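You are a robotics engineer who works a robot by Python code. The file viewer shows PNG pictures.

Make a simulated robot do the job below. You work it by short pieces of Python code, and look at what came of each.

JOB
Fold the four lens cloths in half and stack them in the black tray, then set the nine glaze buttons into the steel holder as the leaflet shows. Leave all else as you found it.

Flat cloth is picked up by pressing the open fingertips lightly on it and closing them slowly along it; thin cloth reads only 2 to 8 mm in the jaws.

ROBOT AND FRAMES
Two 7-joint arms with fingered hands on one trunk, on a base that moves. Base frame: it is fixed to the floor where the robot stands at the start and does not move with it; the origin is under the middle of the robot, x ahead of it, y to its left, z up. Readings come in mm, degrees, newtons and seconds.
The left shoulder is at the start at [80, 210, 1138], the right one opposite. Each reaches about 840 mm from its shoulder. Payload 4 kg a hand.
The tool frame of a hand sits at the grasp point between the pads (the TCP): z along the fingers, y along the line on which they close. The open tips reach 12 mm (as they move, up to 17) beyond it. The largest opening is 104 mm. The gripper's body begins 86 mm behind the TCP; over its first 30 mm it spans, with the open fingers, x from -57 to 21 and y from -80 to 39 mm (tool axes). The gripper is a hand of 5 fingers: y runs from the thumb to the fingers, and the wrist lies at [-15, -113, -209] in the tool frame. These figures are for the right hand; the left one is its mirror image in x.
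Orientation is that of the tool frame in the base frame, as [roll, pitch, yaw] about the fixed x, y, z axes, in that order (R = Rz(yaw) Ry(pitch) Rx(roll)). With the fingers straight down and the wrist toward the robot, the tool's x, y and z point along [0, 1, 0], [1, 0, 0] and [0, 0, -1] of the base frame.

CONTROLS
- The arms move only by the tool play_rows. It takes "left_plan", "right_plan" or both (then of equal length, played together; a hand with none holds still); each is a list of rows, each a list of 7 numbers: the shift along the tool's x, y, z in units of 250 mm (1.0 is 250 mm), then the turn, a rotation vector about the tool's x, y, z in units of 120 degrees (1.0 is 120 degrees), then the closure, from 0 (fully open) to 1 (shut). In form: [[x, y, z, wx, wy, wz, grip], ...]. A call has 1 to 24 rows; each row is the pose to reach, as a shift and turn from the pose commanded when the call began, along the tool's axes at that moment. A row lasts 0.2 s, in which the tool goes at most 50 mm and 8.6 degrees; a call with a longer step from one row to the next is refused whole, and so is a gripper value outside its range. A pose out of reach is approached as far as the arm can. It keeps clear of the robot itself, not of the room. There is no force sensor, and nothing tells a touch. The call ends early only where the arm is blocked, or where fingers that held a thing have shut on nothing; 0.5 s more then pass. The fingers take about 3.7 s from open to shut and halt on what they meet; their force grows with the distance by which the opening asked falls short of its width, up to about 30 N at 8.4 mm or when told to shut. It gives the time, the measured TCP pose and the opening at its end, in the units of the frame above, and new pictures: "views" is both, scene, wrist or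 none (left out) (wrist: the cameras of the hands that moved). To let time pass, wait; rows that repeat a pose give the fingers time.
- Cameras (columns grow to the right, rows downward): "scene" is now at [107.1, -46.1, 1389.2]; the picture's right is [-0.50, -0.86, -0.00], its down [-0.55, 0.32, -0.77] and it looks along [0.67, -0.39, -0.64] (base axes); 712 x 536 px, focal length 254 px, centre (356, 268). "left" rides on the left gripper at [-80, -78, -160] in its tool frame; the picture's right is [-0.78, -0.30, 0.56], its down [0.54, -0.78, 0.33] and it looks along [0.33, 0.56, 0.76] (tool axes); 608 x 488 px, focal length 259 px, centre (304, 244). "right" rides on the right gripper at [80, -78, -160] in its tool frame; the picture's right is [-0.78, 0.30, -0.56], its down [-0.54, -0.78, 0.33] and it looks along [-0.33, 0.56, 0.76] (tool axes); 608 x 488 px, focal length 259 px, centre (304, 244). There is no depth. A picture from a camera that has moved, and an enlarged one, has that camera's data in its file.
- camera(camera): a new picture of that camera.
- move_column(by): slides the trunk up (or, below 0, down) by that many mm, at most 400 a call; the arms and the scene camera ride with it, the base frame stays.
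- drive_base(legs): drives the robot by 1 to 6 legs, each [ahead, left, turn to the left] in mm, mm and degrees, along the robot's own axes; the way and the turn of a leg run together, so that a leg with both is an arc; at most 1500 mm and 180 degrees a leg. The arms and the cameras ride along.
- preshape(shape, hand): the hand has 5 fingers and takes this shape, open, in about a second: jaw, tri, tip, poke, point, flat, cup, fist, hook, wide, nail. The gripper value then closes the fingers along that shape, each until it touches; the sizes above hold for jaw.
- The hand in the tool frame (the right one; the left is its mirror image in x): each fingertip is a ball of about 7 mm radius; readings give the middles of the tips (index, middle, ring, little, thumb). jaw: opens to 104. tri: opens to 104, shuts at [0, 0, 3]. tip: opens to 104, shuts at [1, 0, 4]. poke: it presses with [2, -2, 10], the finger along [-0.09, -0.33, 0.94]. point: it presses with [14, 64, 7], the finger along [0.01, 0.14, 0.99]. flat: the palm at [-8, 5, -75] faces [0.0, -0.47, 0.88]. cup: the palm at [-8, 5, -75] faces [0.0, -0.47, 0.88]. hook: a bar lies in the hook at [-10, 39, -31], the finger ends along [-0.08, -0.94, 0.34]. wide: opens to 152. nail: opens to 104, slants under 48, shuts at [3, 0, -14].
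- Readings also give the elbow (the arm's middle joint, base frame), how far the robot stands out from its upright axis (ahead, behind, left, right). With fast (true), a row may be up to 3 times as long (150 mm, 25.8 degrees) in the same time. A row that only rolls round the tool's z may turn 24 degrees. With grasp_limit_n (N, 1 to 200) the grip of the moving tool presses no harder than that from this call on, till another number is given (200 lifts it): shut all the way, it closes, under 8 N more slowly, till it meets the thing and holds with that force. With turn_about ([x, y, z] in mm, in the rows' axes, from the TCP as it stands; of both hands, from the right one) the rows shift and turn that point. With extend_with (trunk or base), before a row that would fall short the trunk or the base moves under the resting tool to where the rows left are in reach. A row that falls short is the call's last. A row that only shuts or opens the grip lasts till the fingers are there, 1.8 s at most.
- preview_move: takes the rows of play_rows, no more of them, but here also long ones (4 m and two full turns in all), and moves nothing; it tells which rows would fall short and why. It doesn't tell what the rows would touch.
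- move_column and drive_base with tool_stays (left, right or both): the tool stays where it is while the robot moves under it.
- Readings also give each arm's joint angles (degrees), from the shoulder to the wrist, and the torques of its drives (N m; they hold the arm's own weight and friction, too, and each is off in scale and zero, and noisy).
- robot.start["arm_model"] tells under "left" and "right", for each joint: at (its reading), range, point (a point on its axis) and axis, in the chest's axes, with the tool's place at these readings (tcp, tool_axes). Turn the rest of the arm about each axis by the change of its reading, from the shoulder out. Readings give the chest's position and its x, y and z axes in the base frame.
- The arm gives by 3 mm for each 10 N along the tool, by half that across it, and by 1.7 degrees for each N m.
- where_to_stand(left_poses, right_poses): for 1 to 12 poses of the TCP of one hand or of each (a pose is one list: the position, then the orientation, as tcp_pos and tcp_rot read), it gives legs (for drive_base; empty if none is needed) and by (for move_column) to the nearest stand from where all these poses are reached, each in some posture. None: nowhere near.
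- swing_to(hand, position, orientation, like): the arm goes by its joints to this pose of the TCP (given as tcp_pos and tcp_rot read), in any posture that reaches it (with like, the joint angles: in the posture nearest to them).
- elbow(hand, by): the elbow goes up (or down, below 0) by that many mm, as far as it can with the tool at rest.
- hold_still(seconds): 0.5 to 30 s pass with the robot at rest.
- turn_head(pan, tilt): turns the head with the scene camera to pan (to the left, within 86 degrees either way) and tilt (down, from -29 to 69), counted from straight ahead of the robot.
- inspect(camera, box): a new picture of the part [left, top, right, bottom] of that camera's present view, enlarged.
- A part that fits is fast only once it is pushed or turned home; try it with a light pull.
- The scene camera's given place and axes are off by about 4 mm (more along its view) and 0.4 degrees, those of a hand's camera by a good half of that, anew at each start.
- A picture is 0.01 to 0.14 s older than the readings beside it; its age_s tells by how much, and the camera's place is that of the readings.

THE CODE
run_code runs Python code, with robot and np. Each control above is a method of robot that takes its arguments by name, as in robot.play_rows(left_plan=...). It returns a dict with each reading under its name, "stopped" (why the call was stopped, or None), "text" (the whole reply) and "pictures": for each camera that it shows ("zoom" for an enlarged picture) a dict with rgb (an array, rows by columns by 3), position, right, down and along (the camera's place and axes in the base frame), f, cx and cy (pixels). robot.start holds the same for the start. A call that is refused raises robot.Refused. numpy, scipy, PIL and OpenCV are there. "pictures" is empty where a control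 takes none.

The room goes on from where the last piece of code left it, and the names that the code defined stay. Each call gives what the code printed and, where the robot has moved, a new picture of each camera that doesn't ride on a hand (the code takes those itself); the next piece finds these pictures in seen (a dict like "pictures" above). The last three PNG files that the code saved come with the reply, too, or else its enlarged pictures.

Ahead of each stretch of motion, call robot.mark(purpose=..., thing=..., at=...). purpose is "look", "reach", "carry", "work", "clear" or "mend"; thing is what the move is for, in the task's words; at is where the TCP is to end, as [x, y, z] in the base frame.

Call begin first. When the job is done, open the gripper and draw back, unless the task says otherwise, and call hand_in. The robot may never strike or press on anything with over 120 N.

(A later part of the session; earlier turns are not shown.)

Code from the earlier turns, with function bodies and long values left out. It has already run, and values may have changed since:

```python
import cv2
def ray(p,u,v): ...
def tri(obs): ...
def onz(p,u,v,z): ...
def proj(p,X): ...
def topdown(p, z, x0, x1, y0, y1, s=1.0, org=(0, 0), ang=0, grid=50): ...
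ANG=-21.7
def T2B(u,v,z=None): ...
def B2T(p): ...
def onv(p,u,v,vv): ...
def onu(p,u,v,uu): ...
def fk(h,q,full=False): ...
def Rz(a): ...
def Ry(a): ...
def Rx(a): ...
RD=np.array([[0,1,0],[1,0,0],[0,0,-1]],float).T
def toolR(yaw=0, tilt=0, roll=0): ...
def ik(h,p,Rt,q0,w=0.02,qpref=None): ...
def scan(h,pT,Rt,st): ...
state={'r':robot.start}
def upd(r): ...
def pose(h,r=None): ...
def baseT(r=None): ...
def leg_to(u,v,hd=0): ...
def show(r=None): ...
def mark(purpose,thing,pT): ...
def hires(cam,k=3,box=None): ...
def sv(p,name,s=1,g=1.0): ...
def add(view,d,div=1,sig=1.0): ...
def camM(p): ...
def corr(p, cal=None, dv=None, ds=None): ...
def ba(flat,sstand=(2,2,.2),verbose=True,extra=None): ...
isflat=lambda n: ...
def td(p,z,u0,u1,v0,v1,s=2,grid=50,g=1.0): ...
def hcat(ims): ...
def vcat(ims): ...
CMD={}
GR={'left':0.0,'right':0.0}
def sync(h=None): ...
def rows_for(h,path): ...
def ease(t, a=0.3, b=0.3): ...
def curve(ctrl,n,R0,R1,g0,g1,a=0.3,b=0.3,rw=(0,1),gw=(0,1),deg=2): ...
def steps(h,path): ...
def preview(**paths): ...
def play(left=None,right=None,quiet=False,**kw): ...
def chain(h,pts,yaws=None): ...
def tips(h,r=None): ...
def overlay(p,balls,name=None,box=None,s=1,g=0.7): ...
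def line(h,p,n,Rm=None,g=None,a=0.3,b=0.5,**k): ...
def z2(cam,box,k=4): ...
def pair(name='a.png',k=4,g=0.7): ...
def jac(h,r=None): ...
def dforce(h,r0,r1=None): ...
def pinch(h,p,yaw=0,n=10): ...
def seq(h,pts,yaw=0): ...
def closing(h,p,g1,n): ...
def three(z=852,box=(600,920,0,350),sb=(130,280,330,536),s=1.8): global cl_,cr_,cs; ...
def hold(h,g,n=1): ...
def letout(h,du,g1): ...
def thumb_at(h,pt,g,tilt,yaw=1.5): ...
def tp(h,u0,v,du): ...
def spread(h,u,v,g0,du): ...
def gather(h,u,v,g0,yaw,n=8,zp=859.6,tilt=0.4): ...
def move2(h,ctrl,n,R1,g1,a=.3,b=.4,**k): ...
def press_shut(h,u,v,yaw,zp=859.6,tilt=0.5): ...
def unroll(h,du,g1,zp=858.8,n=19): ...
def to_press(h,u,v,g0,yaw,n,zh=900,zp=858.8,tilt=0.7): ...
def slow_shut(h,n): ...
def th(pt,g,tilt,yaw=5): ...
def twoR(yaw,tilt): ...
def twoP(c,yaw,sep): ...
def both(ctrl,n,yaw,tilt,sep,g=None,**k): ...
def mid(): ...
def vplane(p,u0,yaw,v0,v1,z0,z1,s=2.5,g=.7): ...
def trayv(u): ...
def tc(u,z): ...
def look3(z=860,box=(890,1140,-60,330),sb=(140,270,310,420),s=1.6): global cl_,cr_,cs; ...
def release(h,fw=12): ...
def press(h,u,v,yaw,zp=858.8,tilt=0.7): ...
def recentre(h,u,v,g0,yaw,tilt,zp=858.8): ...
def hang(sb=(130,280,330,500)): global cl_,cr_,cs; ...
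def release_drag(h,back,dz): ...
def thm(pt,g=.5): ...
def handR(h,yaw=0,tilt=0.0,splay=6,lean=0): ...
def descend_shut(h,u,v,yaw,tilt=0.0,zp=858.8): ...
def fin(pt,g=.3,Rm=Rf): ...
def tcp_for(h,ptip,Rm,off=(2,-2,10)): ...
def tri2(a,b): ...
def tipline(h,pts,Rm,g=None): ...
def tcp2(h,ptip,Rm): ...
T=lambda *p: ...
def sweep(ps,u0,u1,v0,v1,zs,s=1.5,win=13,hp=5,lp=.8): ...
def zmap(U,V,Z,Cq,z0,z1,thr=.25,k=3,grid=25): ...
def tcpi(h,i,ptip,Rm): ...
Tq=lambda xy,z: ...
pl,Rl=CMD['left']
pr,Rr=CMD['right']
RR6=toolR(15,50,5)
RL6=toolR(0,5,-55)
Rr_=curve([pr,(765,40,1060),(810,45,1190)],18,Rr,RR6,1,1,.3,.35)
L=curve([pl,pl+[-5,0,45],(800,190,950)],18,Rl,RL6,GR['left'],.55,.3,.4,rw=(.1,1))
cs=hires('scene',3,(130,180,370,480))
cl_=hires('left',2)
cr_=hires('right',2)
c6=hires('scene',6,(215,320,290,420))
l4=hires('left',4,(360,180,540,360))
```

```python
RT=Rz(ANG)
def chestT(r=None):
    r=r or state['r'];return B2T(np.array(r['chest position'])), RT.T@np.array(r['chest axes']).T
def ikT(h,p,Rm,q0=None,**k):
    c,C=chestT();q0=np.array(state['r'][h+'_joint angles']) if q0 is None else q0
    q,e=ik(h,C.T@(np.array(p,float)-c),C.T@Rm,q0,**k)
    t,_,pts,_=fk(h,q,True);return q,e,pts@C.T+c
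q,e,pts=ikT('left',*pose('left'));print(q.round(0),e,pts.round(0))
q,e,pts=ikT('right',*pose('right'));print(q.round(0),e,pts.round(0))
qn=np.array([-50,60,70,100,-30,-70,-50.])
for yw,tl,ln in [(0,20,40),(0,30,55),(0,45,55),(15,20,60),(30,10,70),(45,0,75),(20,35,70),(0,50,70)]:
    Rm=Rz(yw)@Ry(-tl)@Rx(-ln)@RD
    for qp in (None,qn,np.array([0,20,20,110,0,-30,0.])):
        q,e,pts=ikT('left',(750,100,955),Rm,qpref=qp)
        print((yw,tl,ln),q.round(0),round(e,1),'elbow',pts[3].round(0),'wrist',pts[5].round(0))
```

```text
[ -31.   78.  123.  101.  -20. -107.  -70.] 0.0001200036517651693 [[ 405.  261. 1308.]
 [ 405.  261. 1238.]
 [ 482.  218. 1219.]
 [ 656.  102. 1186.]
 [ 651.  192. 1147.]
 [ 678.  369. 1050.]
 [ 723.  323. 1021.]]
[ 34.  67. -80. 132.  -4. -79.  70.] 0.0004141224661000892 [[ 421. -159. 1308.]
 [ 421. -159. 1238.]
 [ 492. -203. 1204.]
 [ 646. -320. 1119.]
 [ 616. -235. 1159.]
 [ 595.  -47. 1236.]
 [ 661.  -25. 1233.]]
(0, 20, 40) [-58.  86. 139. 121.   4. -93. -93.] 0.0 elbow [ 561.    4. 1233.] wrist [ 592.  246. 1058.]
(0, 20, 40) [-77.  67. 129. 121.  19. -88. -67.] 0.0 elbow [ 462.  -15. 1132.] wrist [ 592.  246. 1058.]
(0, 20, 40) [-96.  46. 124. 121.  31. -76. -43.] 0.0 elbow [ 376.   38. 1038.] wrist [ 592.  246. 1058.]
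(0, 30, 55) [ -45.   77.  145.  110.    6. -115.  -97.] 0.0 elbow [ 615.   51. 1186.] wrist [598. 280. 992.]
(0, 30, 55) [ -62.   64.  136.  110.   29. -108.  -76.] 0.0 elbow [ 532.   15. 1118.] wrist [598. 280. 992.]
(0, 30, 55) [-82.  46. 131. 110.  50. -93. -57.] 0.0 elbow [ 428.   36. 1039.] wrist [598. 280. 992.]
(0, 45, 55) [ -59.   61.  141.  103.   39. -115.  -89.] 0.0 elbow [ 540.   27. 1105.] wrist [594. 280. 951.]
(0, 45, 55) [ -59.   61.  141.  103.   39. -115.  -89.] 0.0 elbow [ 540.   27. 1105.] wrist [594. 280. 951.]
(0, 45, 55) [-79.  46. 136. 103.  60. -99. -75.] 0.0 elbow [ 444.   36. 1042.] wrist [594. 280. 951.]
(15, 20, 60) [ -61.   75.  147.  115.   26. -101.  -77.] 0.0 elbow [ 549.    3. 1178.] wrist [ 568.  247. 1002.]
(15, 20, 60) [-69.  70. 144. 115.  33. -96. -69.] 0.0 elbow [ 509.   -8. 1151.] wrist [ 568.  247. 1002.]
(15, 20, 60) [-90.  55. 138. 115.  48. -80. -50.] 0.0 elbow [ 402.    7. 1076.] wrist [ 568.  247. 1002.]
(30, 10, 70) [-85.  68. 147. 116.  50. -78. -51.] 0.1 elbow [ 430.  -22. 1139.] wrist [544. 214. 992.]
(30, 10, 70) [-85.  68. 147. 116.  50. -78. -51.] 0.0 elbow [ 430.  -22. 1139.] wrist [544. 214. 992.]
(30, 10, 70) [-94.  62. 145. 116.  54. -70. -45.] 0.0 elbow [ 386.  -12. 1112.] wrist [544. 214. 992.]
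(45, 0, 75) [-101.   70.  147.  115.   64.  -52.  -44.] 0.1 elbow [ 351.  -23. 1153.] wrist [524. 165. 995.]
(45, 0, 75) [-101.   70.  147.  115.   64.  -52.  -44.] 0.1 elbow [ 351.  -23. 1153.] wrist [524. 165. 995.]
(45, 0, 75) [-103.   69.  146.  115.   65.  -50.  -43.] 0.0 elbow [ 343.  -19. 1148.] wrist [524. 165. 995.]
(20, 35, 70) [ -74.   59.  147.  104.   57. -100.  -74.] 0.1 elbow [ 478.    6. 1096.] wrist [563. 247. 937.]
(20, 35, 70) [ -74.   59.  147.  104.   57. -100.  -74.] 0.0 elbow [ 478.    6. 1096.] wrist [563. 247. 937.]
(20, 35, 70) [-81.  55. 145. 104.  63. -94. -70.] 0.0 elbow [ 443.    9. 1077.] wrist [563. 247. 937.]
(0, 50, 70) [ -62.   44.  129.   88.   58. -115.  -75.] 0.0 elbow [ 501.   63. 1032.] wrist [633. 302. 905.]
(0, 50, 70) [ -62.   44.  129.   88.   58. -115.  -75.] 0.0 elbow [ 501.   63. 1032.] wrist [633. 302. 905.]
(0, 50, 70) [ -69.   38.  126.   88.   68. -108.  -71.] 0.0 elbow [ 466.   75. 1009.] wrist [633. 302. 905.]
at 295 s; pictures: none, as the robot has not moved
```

```python
pl,Rl=CMD['left'];pr,Rr=CMD['right']
RR7=toolR(58,48,5);RL7=toolR(12,8,-62)
L=curve([pl,(790,175,970),(778,150,1000)],12,Rl,RL7,GR['left'],.55,.3,.4,rw=(.2,1))
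Rr_=curve([pr,(868,66,1200)],12,Rr,RR7,1,1,.35,.4)
pv=preview(left=L,right=Rr_)
print(ikT('left',*L[-1][:2]))
```

```text
{'left': array([7.3, 1.7]), 'right': array([6.8, 4.3])} every row is in reach
left fingertips at the last pose, as now bent (base frame): [[806.0, -160.0, 1008.0], [810.0, -152.0, 994.0], [814.0, -141.0, 981.0], [820.0, -125.0, 973.0], [748.0, -146.0, 995.0]]
right fingertips at the last pose, as now bent (base frame): [[831.0, -249.0, 1200.0], [842.0, -262.0, 1200.0], [848.0, -281.0, 1197.0], [852.0, -296.0, 1207.0], [829.0, -260.0, 1192.0]]
(array([ -39.8,   87.8,  134. ,  117.8,   -9.3, -105.8,  -71.3]), np.float64(0.0055747842316531595), array([[ 405.5,  260.6, 1307.8],
       [ 405.4,  260.5, 1237.8],
       [ 476.6,  205.7, 1234.5],
       [ 634.6,   65.9, 1240.6],
       [ 616.7,  148.2, 1190.3],
       [ 616.6,  311.7, 1068.4],
       [ 671.3,  272.9, 1048.3]]))
at 295 s; pictures: scene
```

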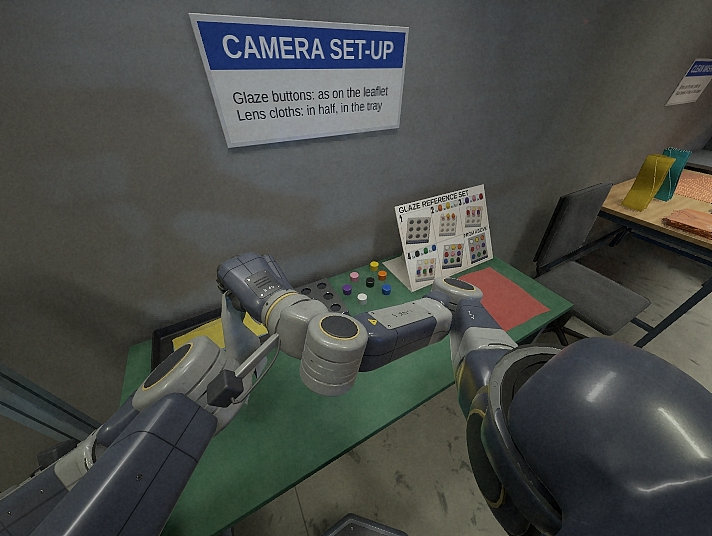

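```python
mark('mend','white lens cloth',Rr_[-1][0])
r=play(right=Rr_)
r=upd(robot.elbow(hand='left',by=-70));show()
cs=hires('scene',3,(130,180,370,480));cl_=hires('left',2);cr_=hires('right',2)
sv(cs,'s.png',g=.8);hcat([overlay(cl_,[],box=(300,0,1216,976)),overlay(cr_,[],box=(0,0,916,976))]).save('b.png')
```

```text
t 299.7 stopped None base [330.8  43.6   2.1] chest z 1238.3
left [800.2 189.9 950.6] rot [-54.6  -4.4  -2.4] gap 46.5 elbow [ 655.5  102.6 1186. ] q [-30.9, 77.8, 122.5, 101.6, -19.9, -107.3, -69.9]
    tips [[-5.6, 29.8, 3.9], [11.7, 31.3, 3.6], [28.5, 30.7, -0.1], [42.6, 33.7, -12.2], [-0.6, -31.2, 2.8]] tq [0.26, 14.36, -3.2, 1.83, 1.12, -0.79, 0.04]
right [ 867.6   67.  1199.2] rot [ 28.6 -41.5  56.6] gap 0.0 elbow [ 611.3 -316.4 1066. ] q [37.7, 57.3, -52.9, 100.9, 84.5, -45.4, -18.5]
    tips [[7.2, 3.8, 5.3], [-10.8, 4.9, 4.2], [-28.0, -0.8, 0.2], [-41.7, 1.8, -11.9], [0.1, -7.6, 4.6]] tq [0.46, 8.29, 2.71, 3.36, 0.41, 1.1, -0.1]
right err [-0.4  1.  -0.8] [-0.  -0.   0.1]
t 300.9 stopped None base [330.8  43.6   2.1] chest z 1239.2
left [800.2 189.4 950.7] rot [-54.9  -4.5  -2.2] gap 46.6 elbow [ 613.9   82.8 1115. ] q [-38.4, 64.0, 112.6, 101.5, -1.6, -110.1, -53.8]
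    tips [[-5.6, 29.8, 3.9], [11.7, 31.3, 3.6], [28.5, 30.7, -0.1], [42.6, 33.7, -12.2], [-0.6, -31.2, 2.8]] tq [0.15, 13.6, -3.53, 3.92, 1.25, -0.59, 0.06]
right [ 867.5   66.9 1199.1] rot [ 28.6 -41.5  56.6] gap 0.0 elbow [ 610.4 -316.8 1067. ] q [37.7, 57.2, -53.0, 100.9, 84.5, -45.4, -18.6]
    tips [[7.2, 3.8, 5.3], [-10.8, 4.9, 4.2], [-28.0, -0.8, 0.2], [-41.7, 1.8, -11.9], [0.1, -7.6, 4.6]] tq [0.15, 8.3, 3.17, 3.09, 0.43, 1.15, -0.14]
at 301 s; pictures: scene, s.png, b.png
```

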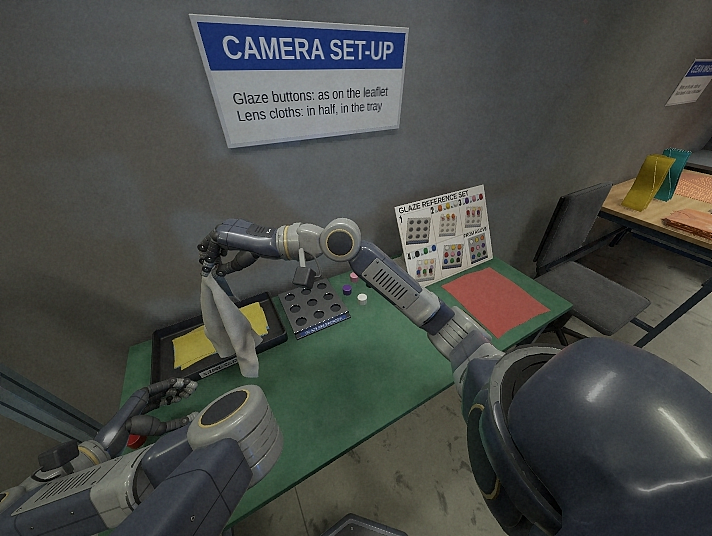

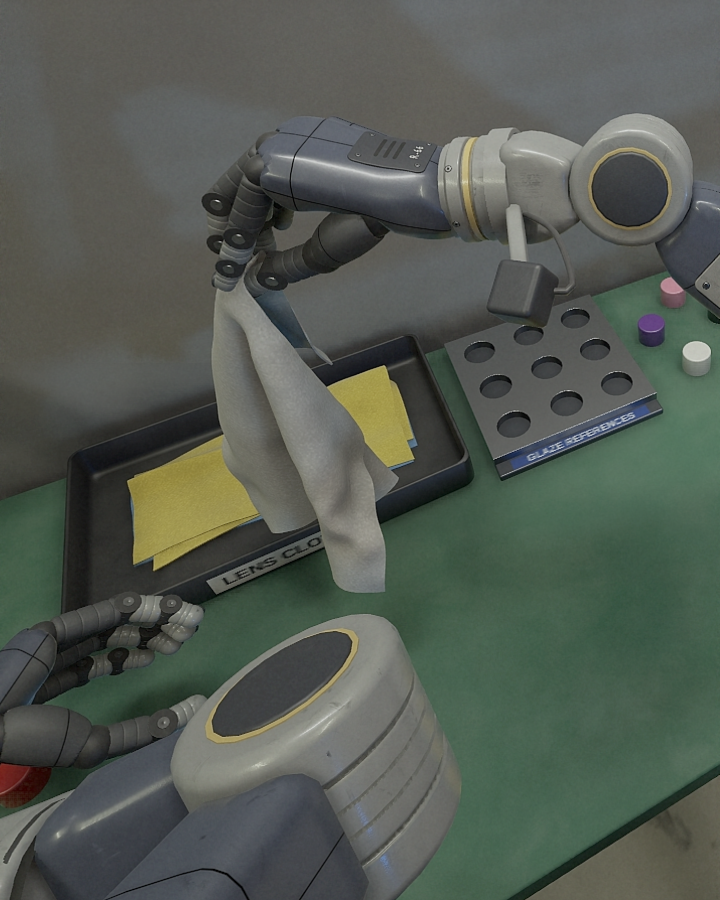

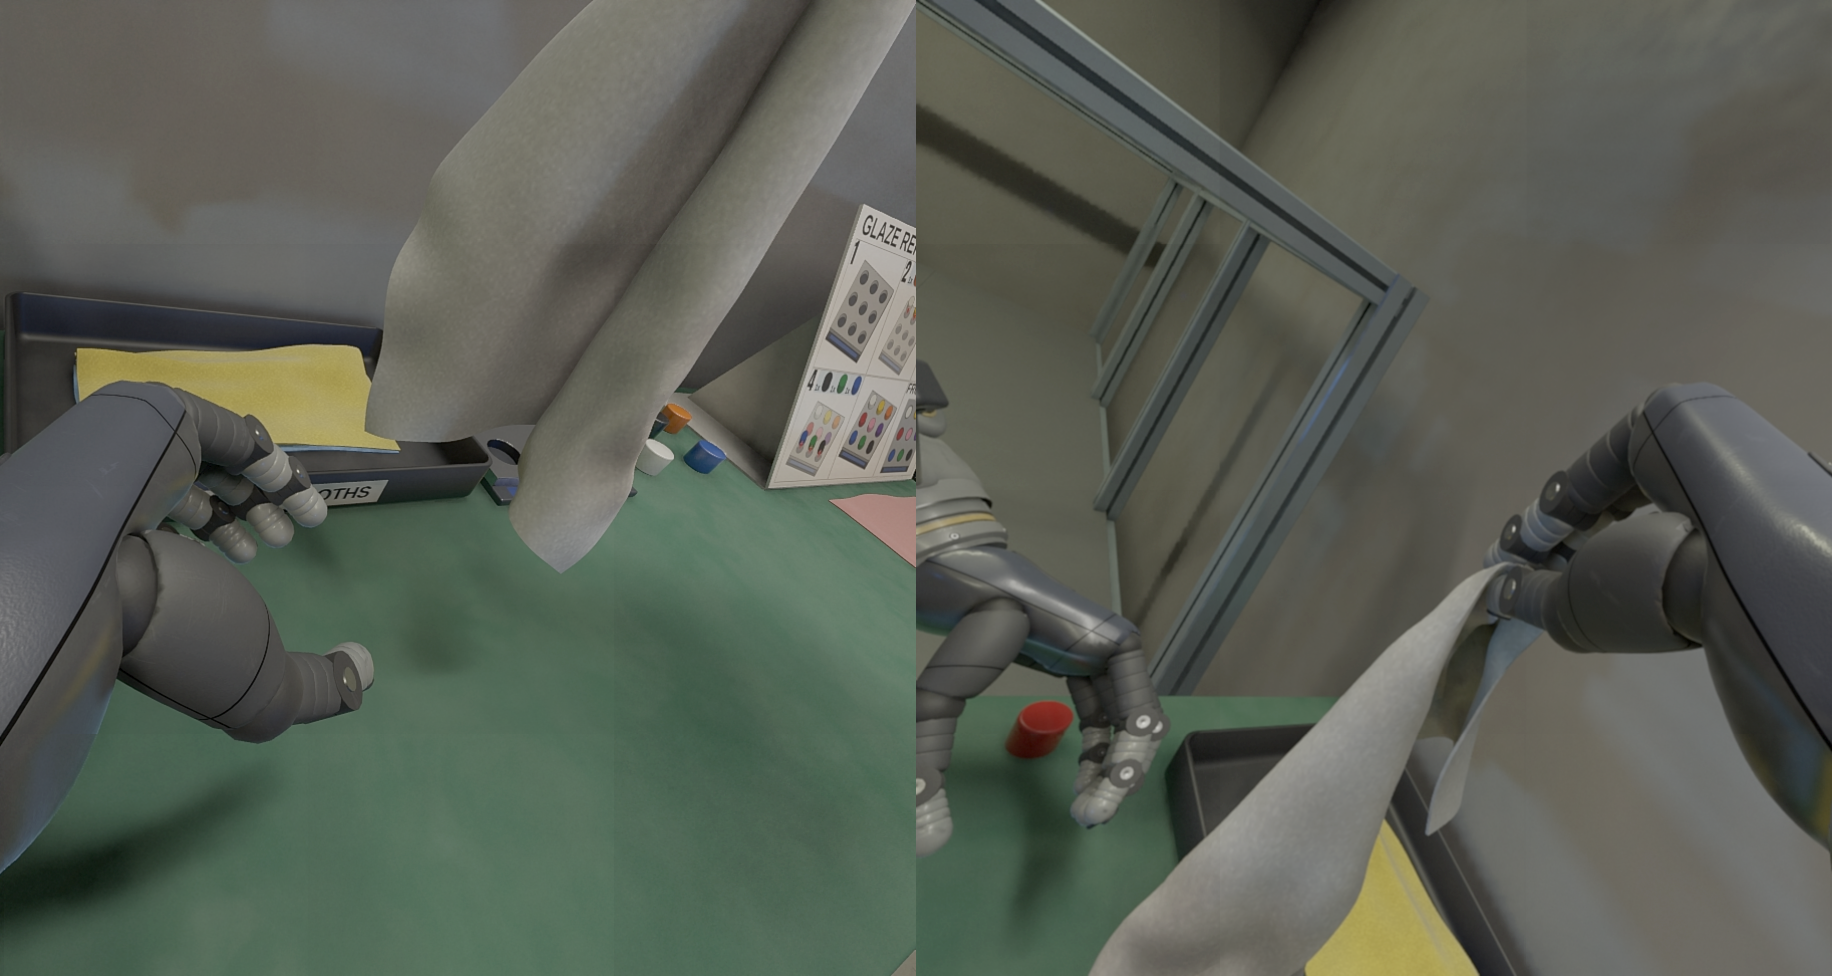

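```python
c6=hires('scene',6,(215,320,290,390));l4=hires('left',6,(380,200,490,310))
hcat([overlay(c6,[]),overlay(l4,[])]).save('zoom1.png')
X,e=tri([(corr(cl_),861,573),(corr(cs),385,592)]);print(X,e)
# epipolar pairing of edge points
qs,ql=corr(cs),corr(cl_)
def match(pt,poly):
    best=None
    for a,b in zip(poly[:-1],poly[1:]):
        for t in np.linspace(0,1,30):
            s=np.array(a)*(1-t)+np.array(b)*t;x,e=tri([(ql,pt[0]+300,pt[1]),(qs,*s)])
            if best is None or e[0]<best[1]: best=(x,e[0])
    return best
for pt in [(535,550),(511,517)]: print('left edge',match(pt,[(385,592),(352,592),(336,584),(328,555)]))
for pt in [(590,549),(615,517),(630,490)]: print('front edge',match(pt,[(385,592),(385,550),(380,520),(376,500)]))
```

```text
[794.   61.6 944.3] [0.4, 0.4]
left edge (array([800.5,  83. , 955.9]), 0.1)
left edge (array([815.9,  90.2, 961.6]), 0.1)
front edge (array([794.4,  57.5, 961.6]), 0.2)
front edge (array([798.5,  52.9, 978.1]), 0.2)
front edge (array([803.7,  49.9, 990. ]), 0.1)
at 301 s; pictures: zoom1.png
```

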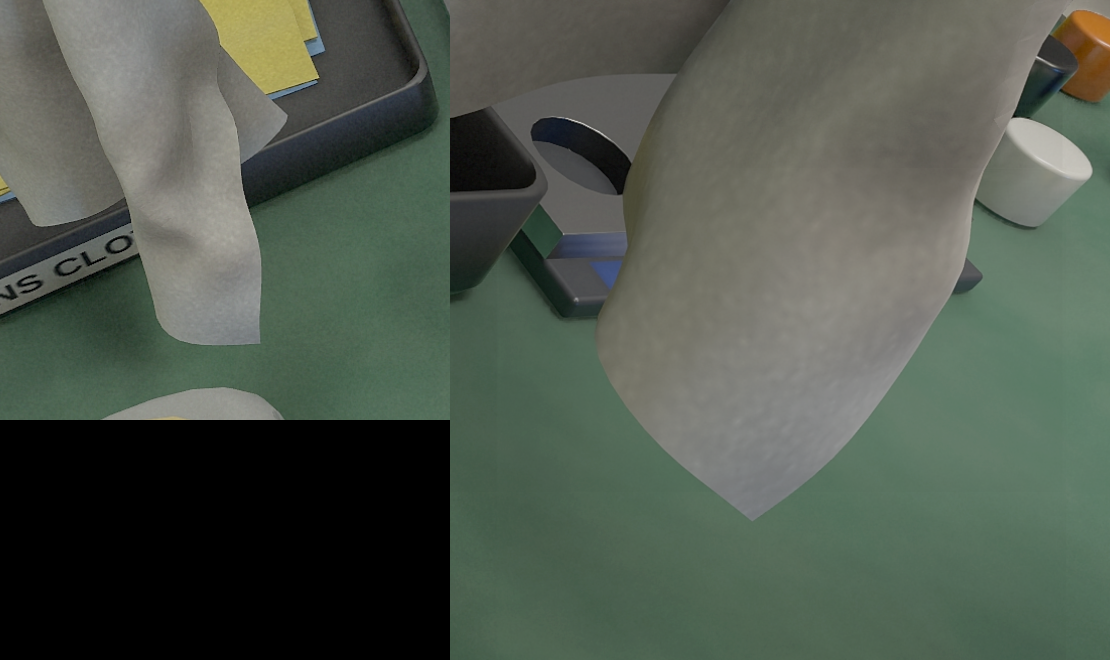

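```python
for yw,tl,ln in [(0,10,72),(8,8,72),(15,5,75),(15,10,80),(22,5,80),(25,0,85)]:
    Rm=toolR(yw,tl,-ln)
    for qp in (None,qn):
        q,e,pts=ikT('left',(797,72,958),Rm,qpref=qp)
        print((yw,tl,ln),q.round(0),round(e,1),'elbow',pts[3].round(0),'wrist',pts[5].round(0),pts[6].round(0))
```

```text
(0, 10, 72) [ -50.   70.  130.   97.    8. -106.  -58.] 0.0 elbow [ 586.   38. 1148.] wrist [676. 276. 988.] [721. 222. 978.]
(0, 10, 72) [ -53.   66.  127.   97.   14. -105.  -53.] 0.0 elbow [ 569.   33. 1130.] wrist [676. 276. 988.] [721. 222. 978.]
(8, 8, 72) [ -53.   74.  136.  102.   11. -100.  -59.] 0.0 elbow [ 578.   24. 1168.] wrist [650. 257. 992.] [702. 211. 981.]
(8, 8, 72) [-58.  69. 132. 102.  18. -99. -52.] 0.0 elbow [ 552.   16. 1143.] wrist [650. 257. 992.] [702. 211. 981.]
(15, 5, 75) [-54.  77. 142. 104.  15. -97. -59.] 0.0 elbow [ 579.   21. 1185.] wrist [631. 241. 988.] [687. 200. 977.]
(15, 5, 75) [-61.  71. 137. 104.  22. -94. -51.] 0.0 elbow [ 544.    7. 1155.] wrist [631. 241. 988.] [687. 200. 977.]
(15, 10, 80) [ -51.   74.  144.   99.   18. -103.  -63.] 0.0 elbow [ 590.   33. 1170.] wrist [631. 244. 960.] [687. 202. 957.]
(15, 10, 80) [ -57.   69.  140.   99.   27. -100.  -56.] 0.0 elbow [ 558.   19. 1145.] wrist [631. 244. 960.] [687. 202. 957.]
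(22, 5, 80) [-56.  76. 147. 103.  25. -96. -59.] 0.0 elbow [ 569.   15. 1183.] wrist [612. 222. 970.] [673. 187. 964.]
(22, 5, 80) [-62.  72. 143. 103.  30. -93. -53.] 0.0 elbow [ 541.    3. 1163.] wrist [612. 222. 970.] [673. 187. 964.]
(25, 0, 85) [-61.  74. 147. 102.  31. -93. -50.] 0.0 elbow [ 550.    6. 1171.] wrist [606. 214. 961.] [667. 182. 957.]
(25, 0, 85) [-61.  73. 147. 102.  32. -93. -50.] 0.0 elbow [ 548.    5. 1169.] wrist [606. 214. 961.] [667. 182. 957.]
at 301 s; pictures: none, as the robot has not moved
```

```python
sync('left');pl,Rl=CMD['left']
RL7=toolR(2,6,-75)
L=curve([pl,(797,135,938),(796,82,933),(797,71,945)],13,Rl,RL7,GR['left'],.7,.3,.35,rw=(0,.6))
pv=preview(left=L)
if 'every row is in reach' in pv['text']:
    mark('mend','white lens cloth',L[-1][0])
    r=play(left=L);print(tips('left').round(0))
    c6=hires('scene',6,(215,320,290,400));l4=hires('left',4,(250,170,460,370))
    hcat([overlay(c6,[]),overlay(l4,[])]).save('zoom1.png')
```

```text
{'left': array([11.9,  3. ])} every row is in reach
left fingertips at the last pose, as now bent (base frame): [[792.0, -243.0, 953.0], [796.0, -240.0, 937.0], [801.0, -233.0, 922.0], [809.0, -220.0, 911.0], [737.0, -221.0, 941.0]]
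t 303.9 stopped None base [330.8  43.6   2.1] chest z 1238.2
left [797.1  71.2 944.1] rot [-74.7  -6.5  -2.1] gap 31.6 elbow [ 561.6   33.  1117. ] q [-54.0, 63.9, 128.1, 95.0, 16.2, -103.6, -48.7]
    tips [[-6.0, 22.6, 3.7], [10.5, 23.0, 4.2], [27.1, 23.8, -0.7], [42.1, 25.3, -11.4], [0.6, -23.0, 2.4]] tq [0.14, 13.37, -3.31, 3.76, 1.43, -0.75, 0.06]
right [ 867.5   66.5 1199.1] rot [ 28.6 -41.5  56.6] gap 0.0 elbow [ 611.3 -316.4 1066.1] q [37.6, 57.3, -52.9, 100.8, 84.5, -45.4, -18.5]
    tips [[7.2, 3.8, 5.3], [-10.8, 4.9, 4.2], [-28.0, -0.8, 0.2], [-41.7, 1.8, -11.9], [0.1, -7.6, 4.6]] tq [-0.13, 9.17, 3.52, 2.77, 0.48, 1.13, -0.1]
left err [ 0.1  0.2 -0.9] [0.1 0.  0.1]
[[819.  67. 951.]
 [821.  71. 935.]
 [823.  80. 921.]
 [825.  94. 909.]
 [774.  68. 940.]]
at 304 s; pictures: scene, zoom1.png
```

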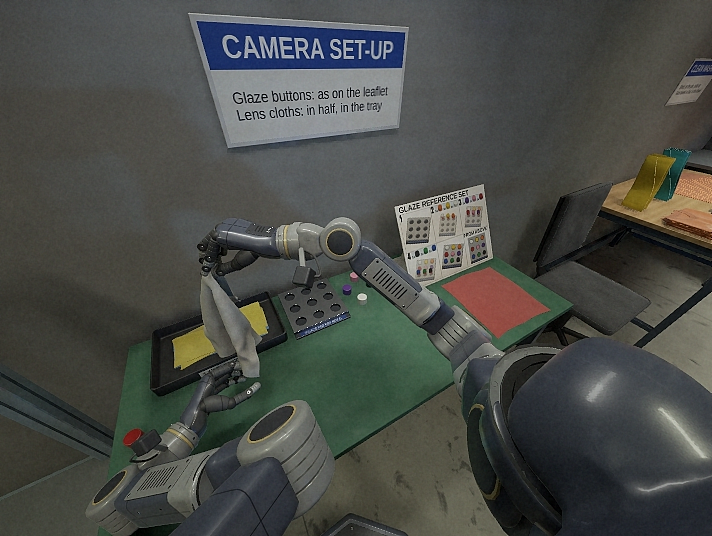

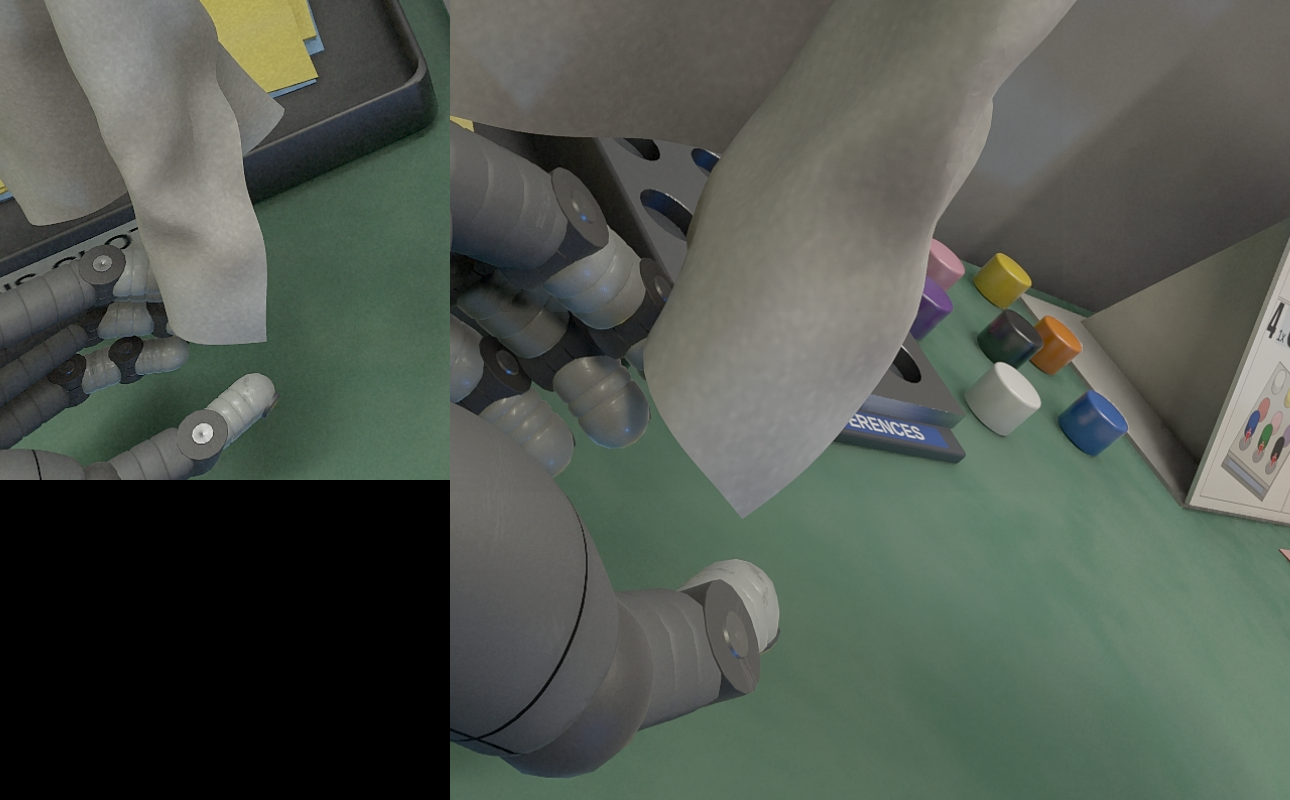

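```python
L=[(np.array(p,float),RL7,g) for p,g in [((797,71,949),.75),((796,71,956),.8),((796,71,960),.85),((796,71,961),1),((796,71,961),1)]]
mark('mend','white lens cloth',L[-1][0])
r=play(left=L);print(tips('left').round(0))
c6=hires('scene',6,(215,320,290,400));l4=hires('left',4,(250,170,460,370))
hcat([overlay(c6,[]),overlay(l4,[])]).save('zoom1.png')
```

```text
t 305.5 stopped None base [330.8  43.6   2.1] chest z 1238.8
left [796.3  71.3 960.9] rot [-74.8  -6.5  -2.1] gap 1.6 elbow [ 554.9   28.2 1120. ] q [-55.7, 64.3, 126.1, 97.8, 17.3, -104.1, -45.6]
    tips [[-6.2, 6.8, 3.3], [11.4, 6.4, 4.2], [27.3, 6.7, 0.3], [42.3, 5.3, -12.0], [0.9, -8.5, 2.7]] tq [0.32, 12.66, -3.16, 3.09, 1.38, -0.62, 0.03]
right [ 867.5   66.5 1199.3] rot [ 28.6 -41.5  56.6] gap 0.0 elbow [ 611.3 -316.4 1066.1] q [37.7, 57.3, -53.0, 100.8, 84.5, -45.4, -18.6]
    tips [[7.2, 3.8, 5.3], [-10.8, 4.9, 4.2], [-28.0, -0.8, 0.2], [-41.7, 1.8, -11.9], [0.1, -7.6, 4.6]] tq [-0.08, 8.95, 3.35, 2.83, 0.43, 1.12, -0.11]
left err [ 0.3  0.3 -0.1] [-0.   0.   0.1]
[[803.  67. 967.]
 [804.  70. 950.]
 [805.  78. 935.]
 [805.  94. 924.]
 [788.  69. 958.]]
at 306 s; pictures: scene, zoom1.png
```

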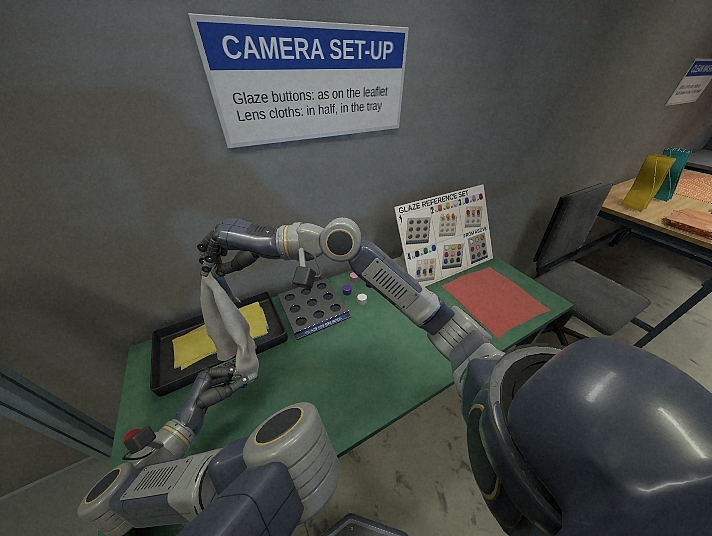

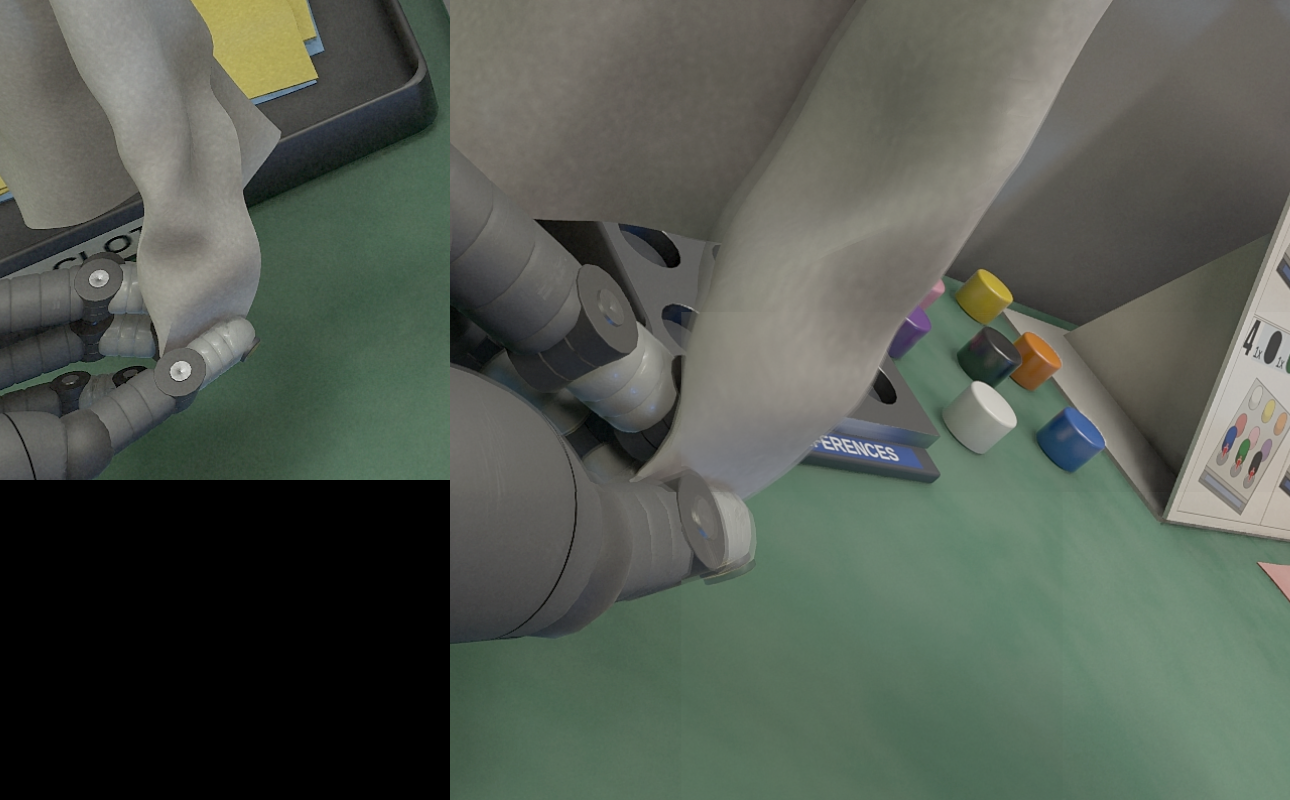

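```python
pl,Rl=CMD['left'];pr,Rr=CMD['right']
RL8=toolR(-12,48,0);RR8=toolR(30,25,25)
L=curve([pl,(800,135,1010),(805,165,1120),(812,150,1205)],20,Rl,RL8,1,1,.25,.3,rw=(0,.9))
Rr_=curve([pr,(850,-10,1170),(825,-40,1100),(815,-35,1060)],20,Rr,RR8,1,1,.25,.3,rw=(0,.9))
print(np.round([np.linalg.norm(a[0]-b[0]) for a,b in zip(L,Rr_)]))
Rr_=[(p,Rm,1 if i<16 else [.9,.8,.7,.6][i-16]) for i,(p,Rm,g) in enumerate(Rr_)]
pv=preview(left=L,right=Rr_)
for i in (5,10,15,19):
    print(i,[ (x[0].round(0),x[2][3].round(0),x[2][5].round(0)) for x in (ikT('left',*L[i][:2]),ikT('right',*Rr_[i][:2]))])
```

```text
[246. 239. 229. 219. 210. 203. 198. 194. 191. 189. 188. 188. 190. 195. 202. 210. 219. 226. 232. 235.]
{'left': array([16.6,  5.3]), 'right': array([12. ,  2.1])} every row is in reach
left fingertips at the last pose, as now bent (base frame): [[810.0, -168.0, 1205.0], [822.0, -153.0, 1204.0], [824.0, -138.0, 1205.0], [826.0, -120.0, 1215.0], [810.0, -159.0, 1200.0]]
right fingertips at the last pose, as now bent (base frame): [[747.0, -324.0, 1060.0], [753.0, -340.0, 1055.0], [752.0, -358.0, 1049.0], [755.0, -375.0, 1055.0], [739.0, -333.0, 1054.0]]
5 [(array([ -60.,   66.,  117.,  114.,   18., -101.,  -52.]), array([ 539.,   16., 1125.]), array([ 643.,  293., 1073.])), (array([ 46.,  55., -54., 105.,  83., -52., -11.]), array([ 582., -338., 1059.]), array([ 754., -184., 1251.]))]
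10 [(array([-68.,  67., 102., 129.,  14., -90., -57.]), array([ 500.,   -1., 1124.]), array([ 611.,  275., 1162.])), (array([ 55.,  51., -57., 109.,  81., -58.,  -4.]), array([ 545., -351., 1043.]), array([ 733., -215., 1234.]))]
15 [(array([-79.,  64.,  82., 136.,  -2., -72., -59.]), array([ 445.,   -7., 1107.]), array([ 590.,  226., 1230.])), (array([ 61.,  44., -62., 112.,  74., -61.,   1.]), array([ 512., -343., 1019.]), array([ 716., -217., 1199.]))]
19 [(array([-79.,  66.,  71., 135., -12., -72., -57.]), array([ 450.,   -8., 1111.]), array([ 589.,  213., 1261.])), (array([ 63.,  40., -65., 113.,  71., -62.,  -0.]), array([ 495., -332., 1004.]), array([ 710., -213., 1178.]))]
at 308 s; pictures: scene
```

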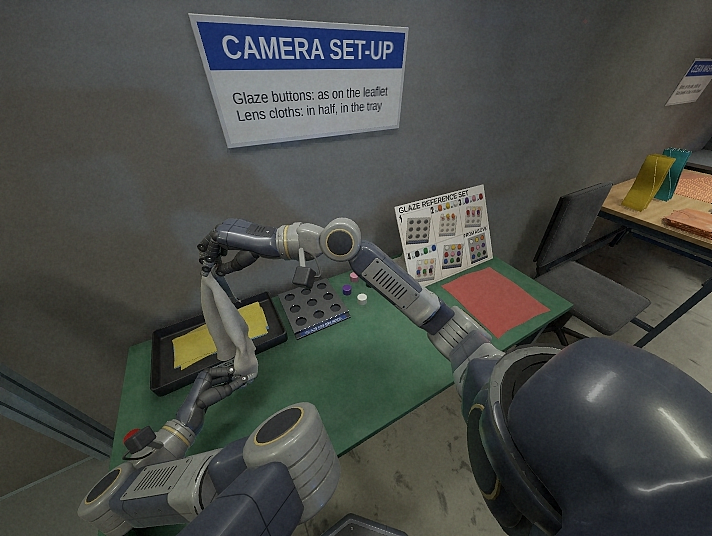

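```python
Rr_+= [(Rr_[-1][0]+np.array([0,-12,0])*k,RR8,.55) for k in (1,2)];L+=[L[-1]]*2
mark('mend','white lens cloth',L[-1][0])
r=play(left=L,right=Rr_)
cs=hires('scene',3,(110,200,370,500));cl_=hires('left',2);cr_=hires('right',2)
sv(cs,'s.png',g=.8);hcat([overlay(cl_,[],box=(300,0,1216,976)),overlay(cr_,[],box=(0,0,916,976))]).save('b.png')
```

```text
t 312.4 stopped None base [330.8  43.6   2.1] chest z 1238.8
left [ 811.6  150.4 1205.3] rot [ -5.  -48.1 -11.6] gap 0.0 elbow [ 445.1  -23.1 1144. ] q [-80.1, 72.5, 75.1, 135.9, -11.5, -71.3, -64.3]
    tips [[-6.8, 2.2, 4.4], [13.7, 4.1, 6.0], [27.5, -0.1, -0.5], [42.2, 2.1, -12.8], [4.2, 3.0, 1.9]] tq [0.54, 10.37, -3.23, 0.8, 1.49, 0.63, 0.08]
right [ 814.3  -59.4 1059.7] rot [ 30.5 -17.6  34.8] gap 45.8 elbow [ 484.2 -343.3 1008. ] q [67.4, 41.4, -65.8, 111.8, 76.0, -62.5, -3.8]
    tips [[5.8, 29.5, 4.0], [-11.1, 30.2, 3.6], [-27.9, 29.8, 0.2], [-41.5, 33.5, -12.3], [0.2, -31.2, 2.9]] tq [0.27, 6.25, 2.36, 3.52, 0.68, 0.88, -0.2]
left err [-0.4  0.4  0.3] [ 0.1 -0.3 -0.2]
right err [-0.7 -0.4 -0.3] [-0.1 -0.1  0.3]
at 315 s; pictures: scene, s.png, b.png
```

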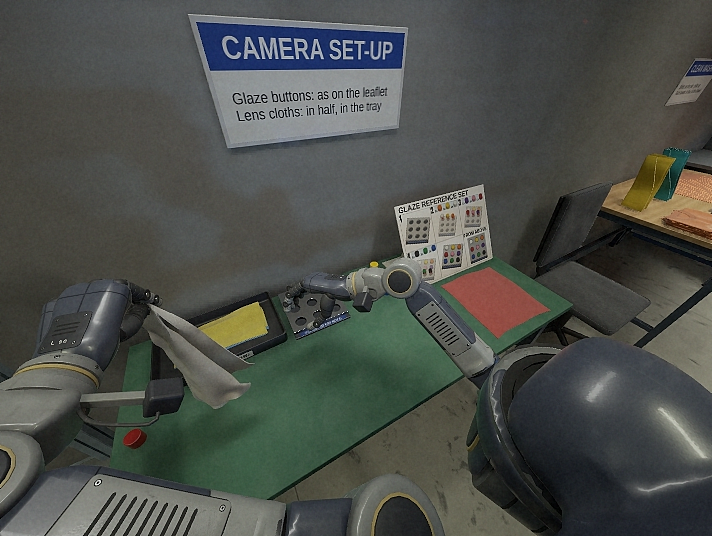

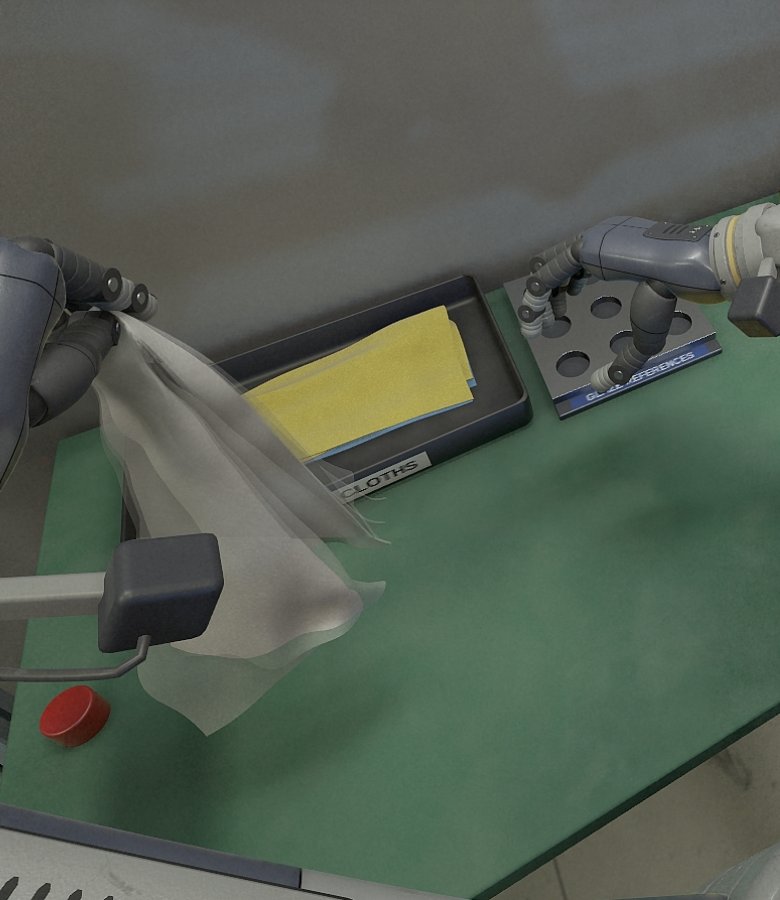

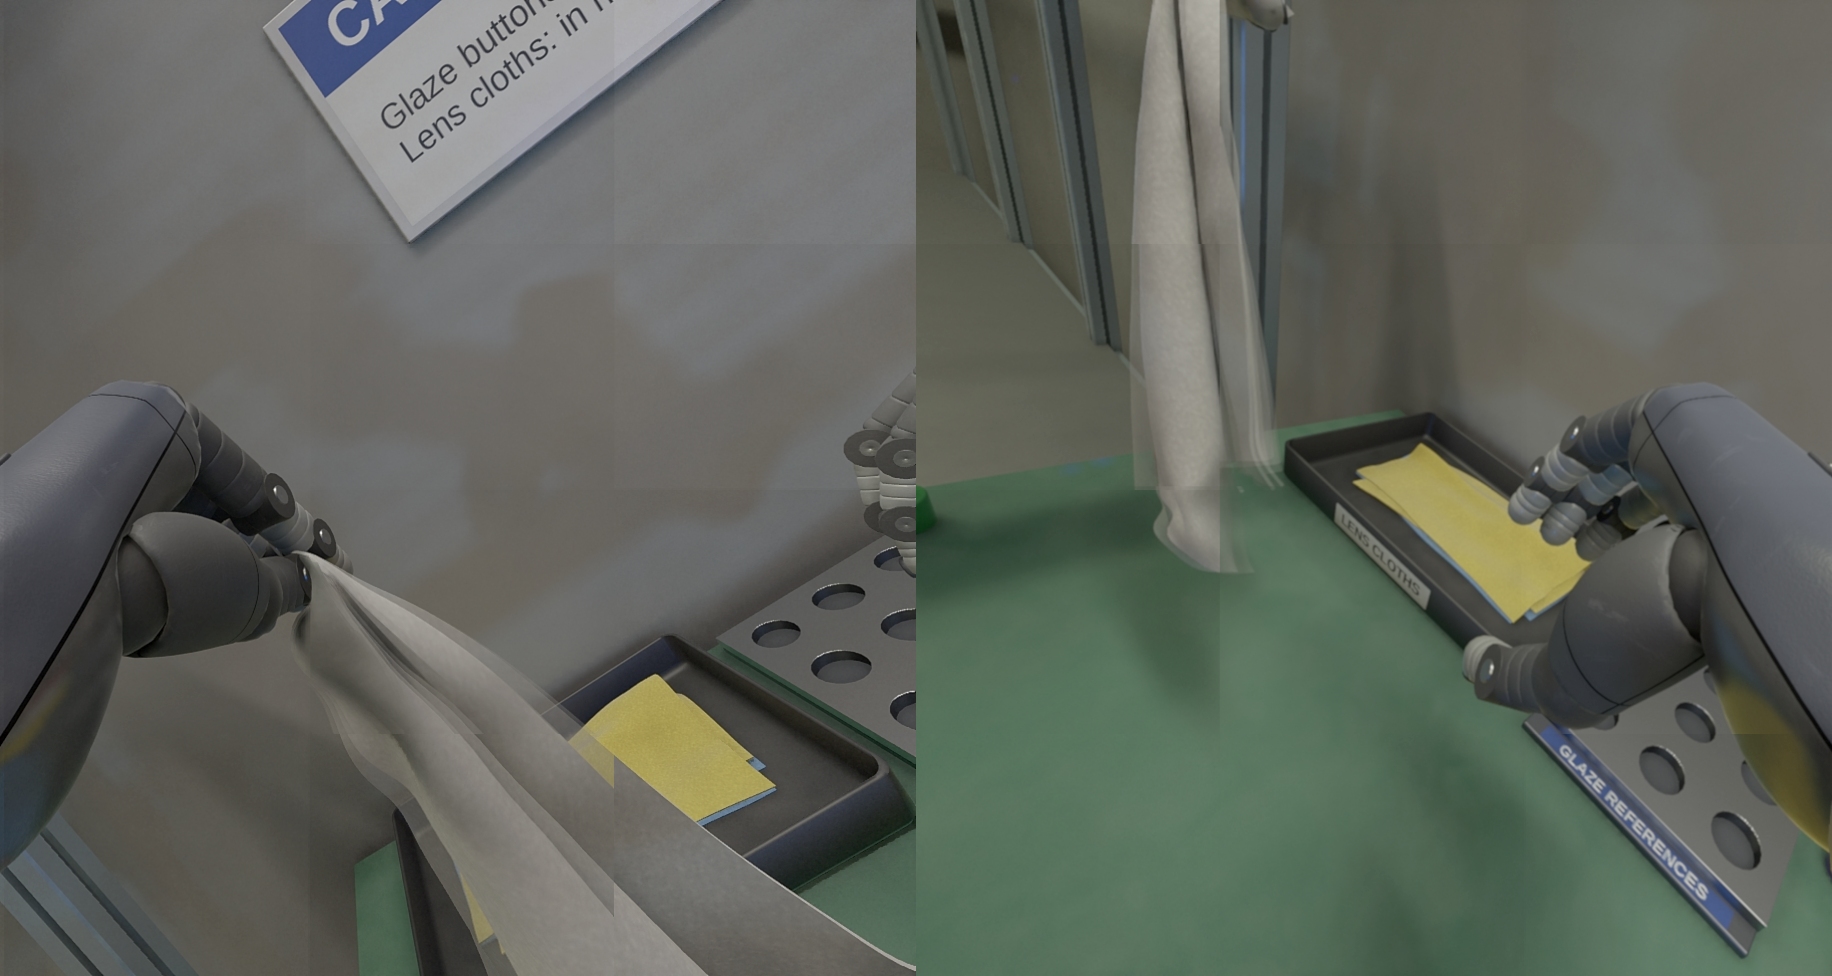

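```python
import time
def still(cam='right',n=6):
    prev=None
    for i in range(n):
        im=cv2.GaussianBlur(robot.camera(camera=cam)['pictures'][cam]['rgb'].astype(np.float32),(0,0),2)
        if prev is not None:
            d=(np.abs(im-prev).max(2)>14).sum();print(d,end=' ')
            if d<15: break
        prev=im;time.sleep(.4)
still()
cs=hires('scene',4,(130,290,280,430));cl_=hires('left',2);cr_=hires('right',2)
sv(cs,'s.png',g=.8);hcat([overlay(cl_,[],box=(300,0,1216,976)),overlay(cr_,[],box=(0,0,916,976))]).save('b.png')
```

```text
206503 33571 608 0
at 320 s; pictures: s.png, b.png
```

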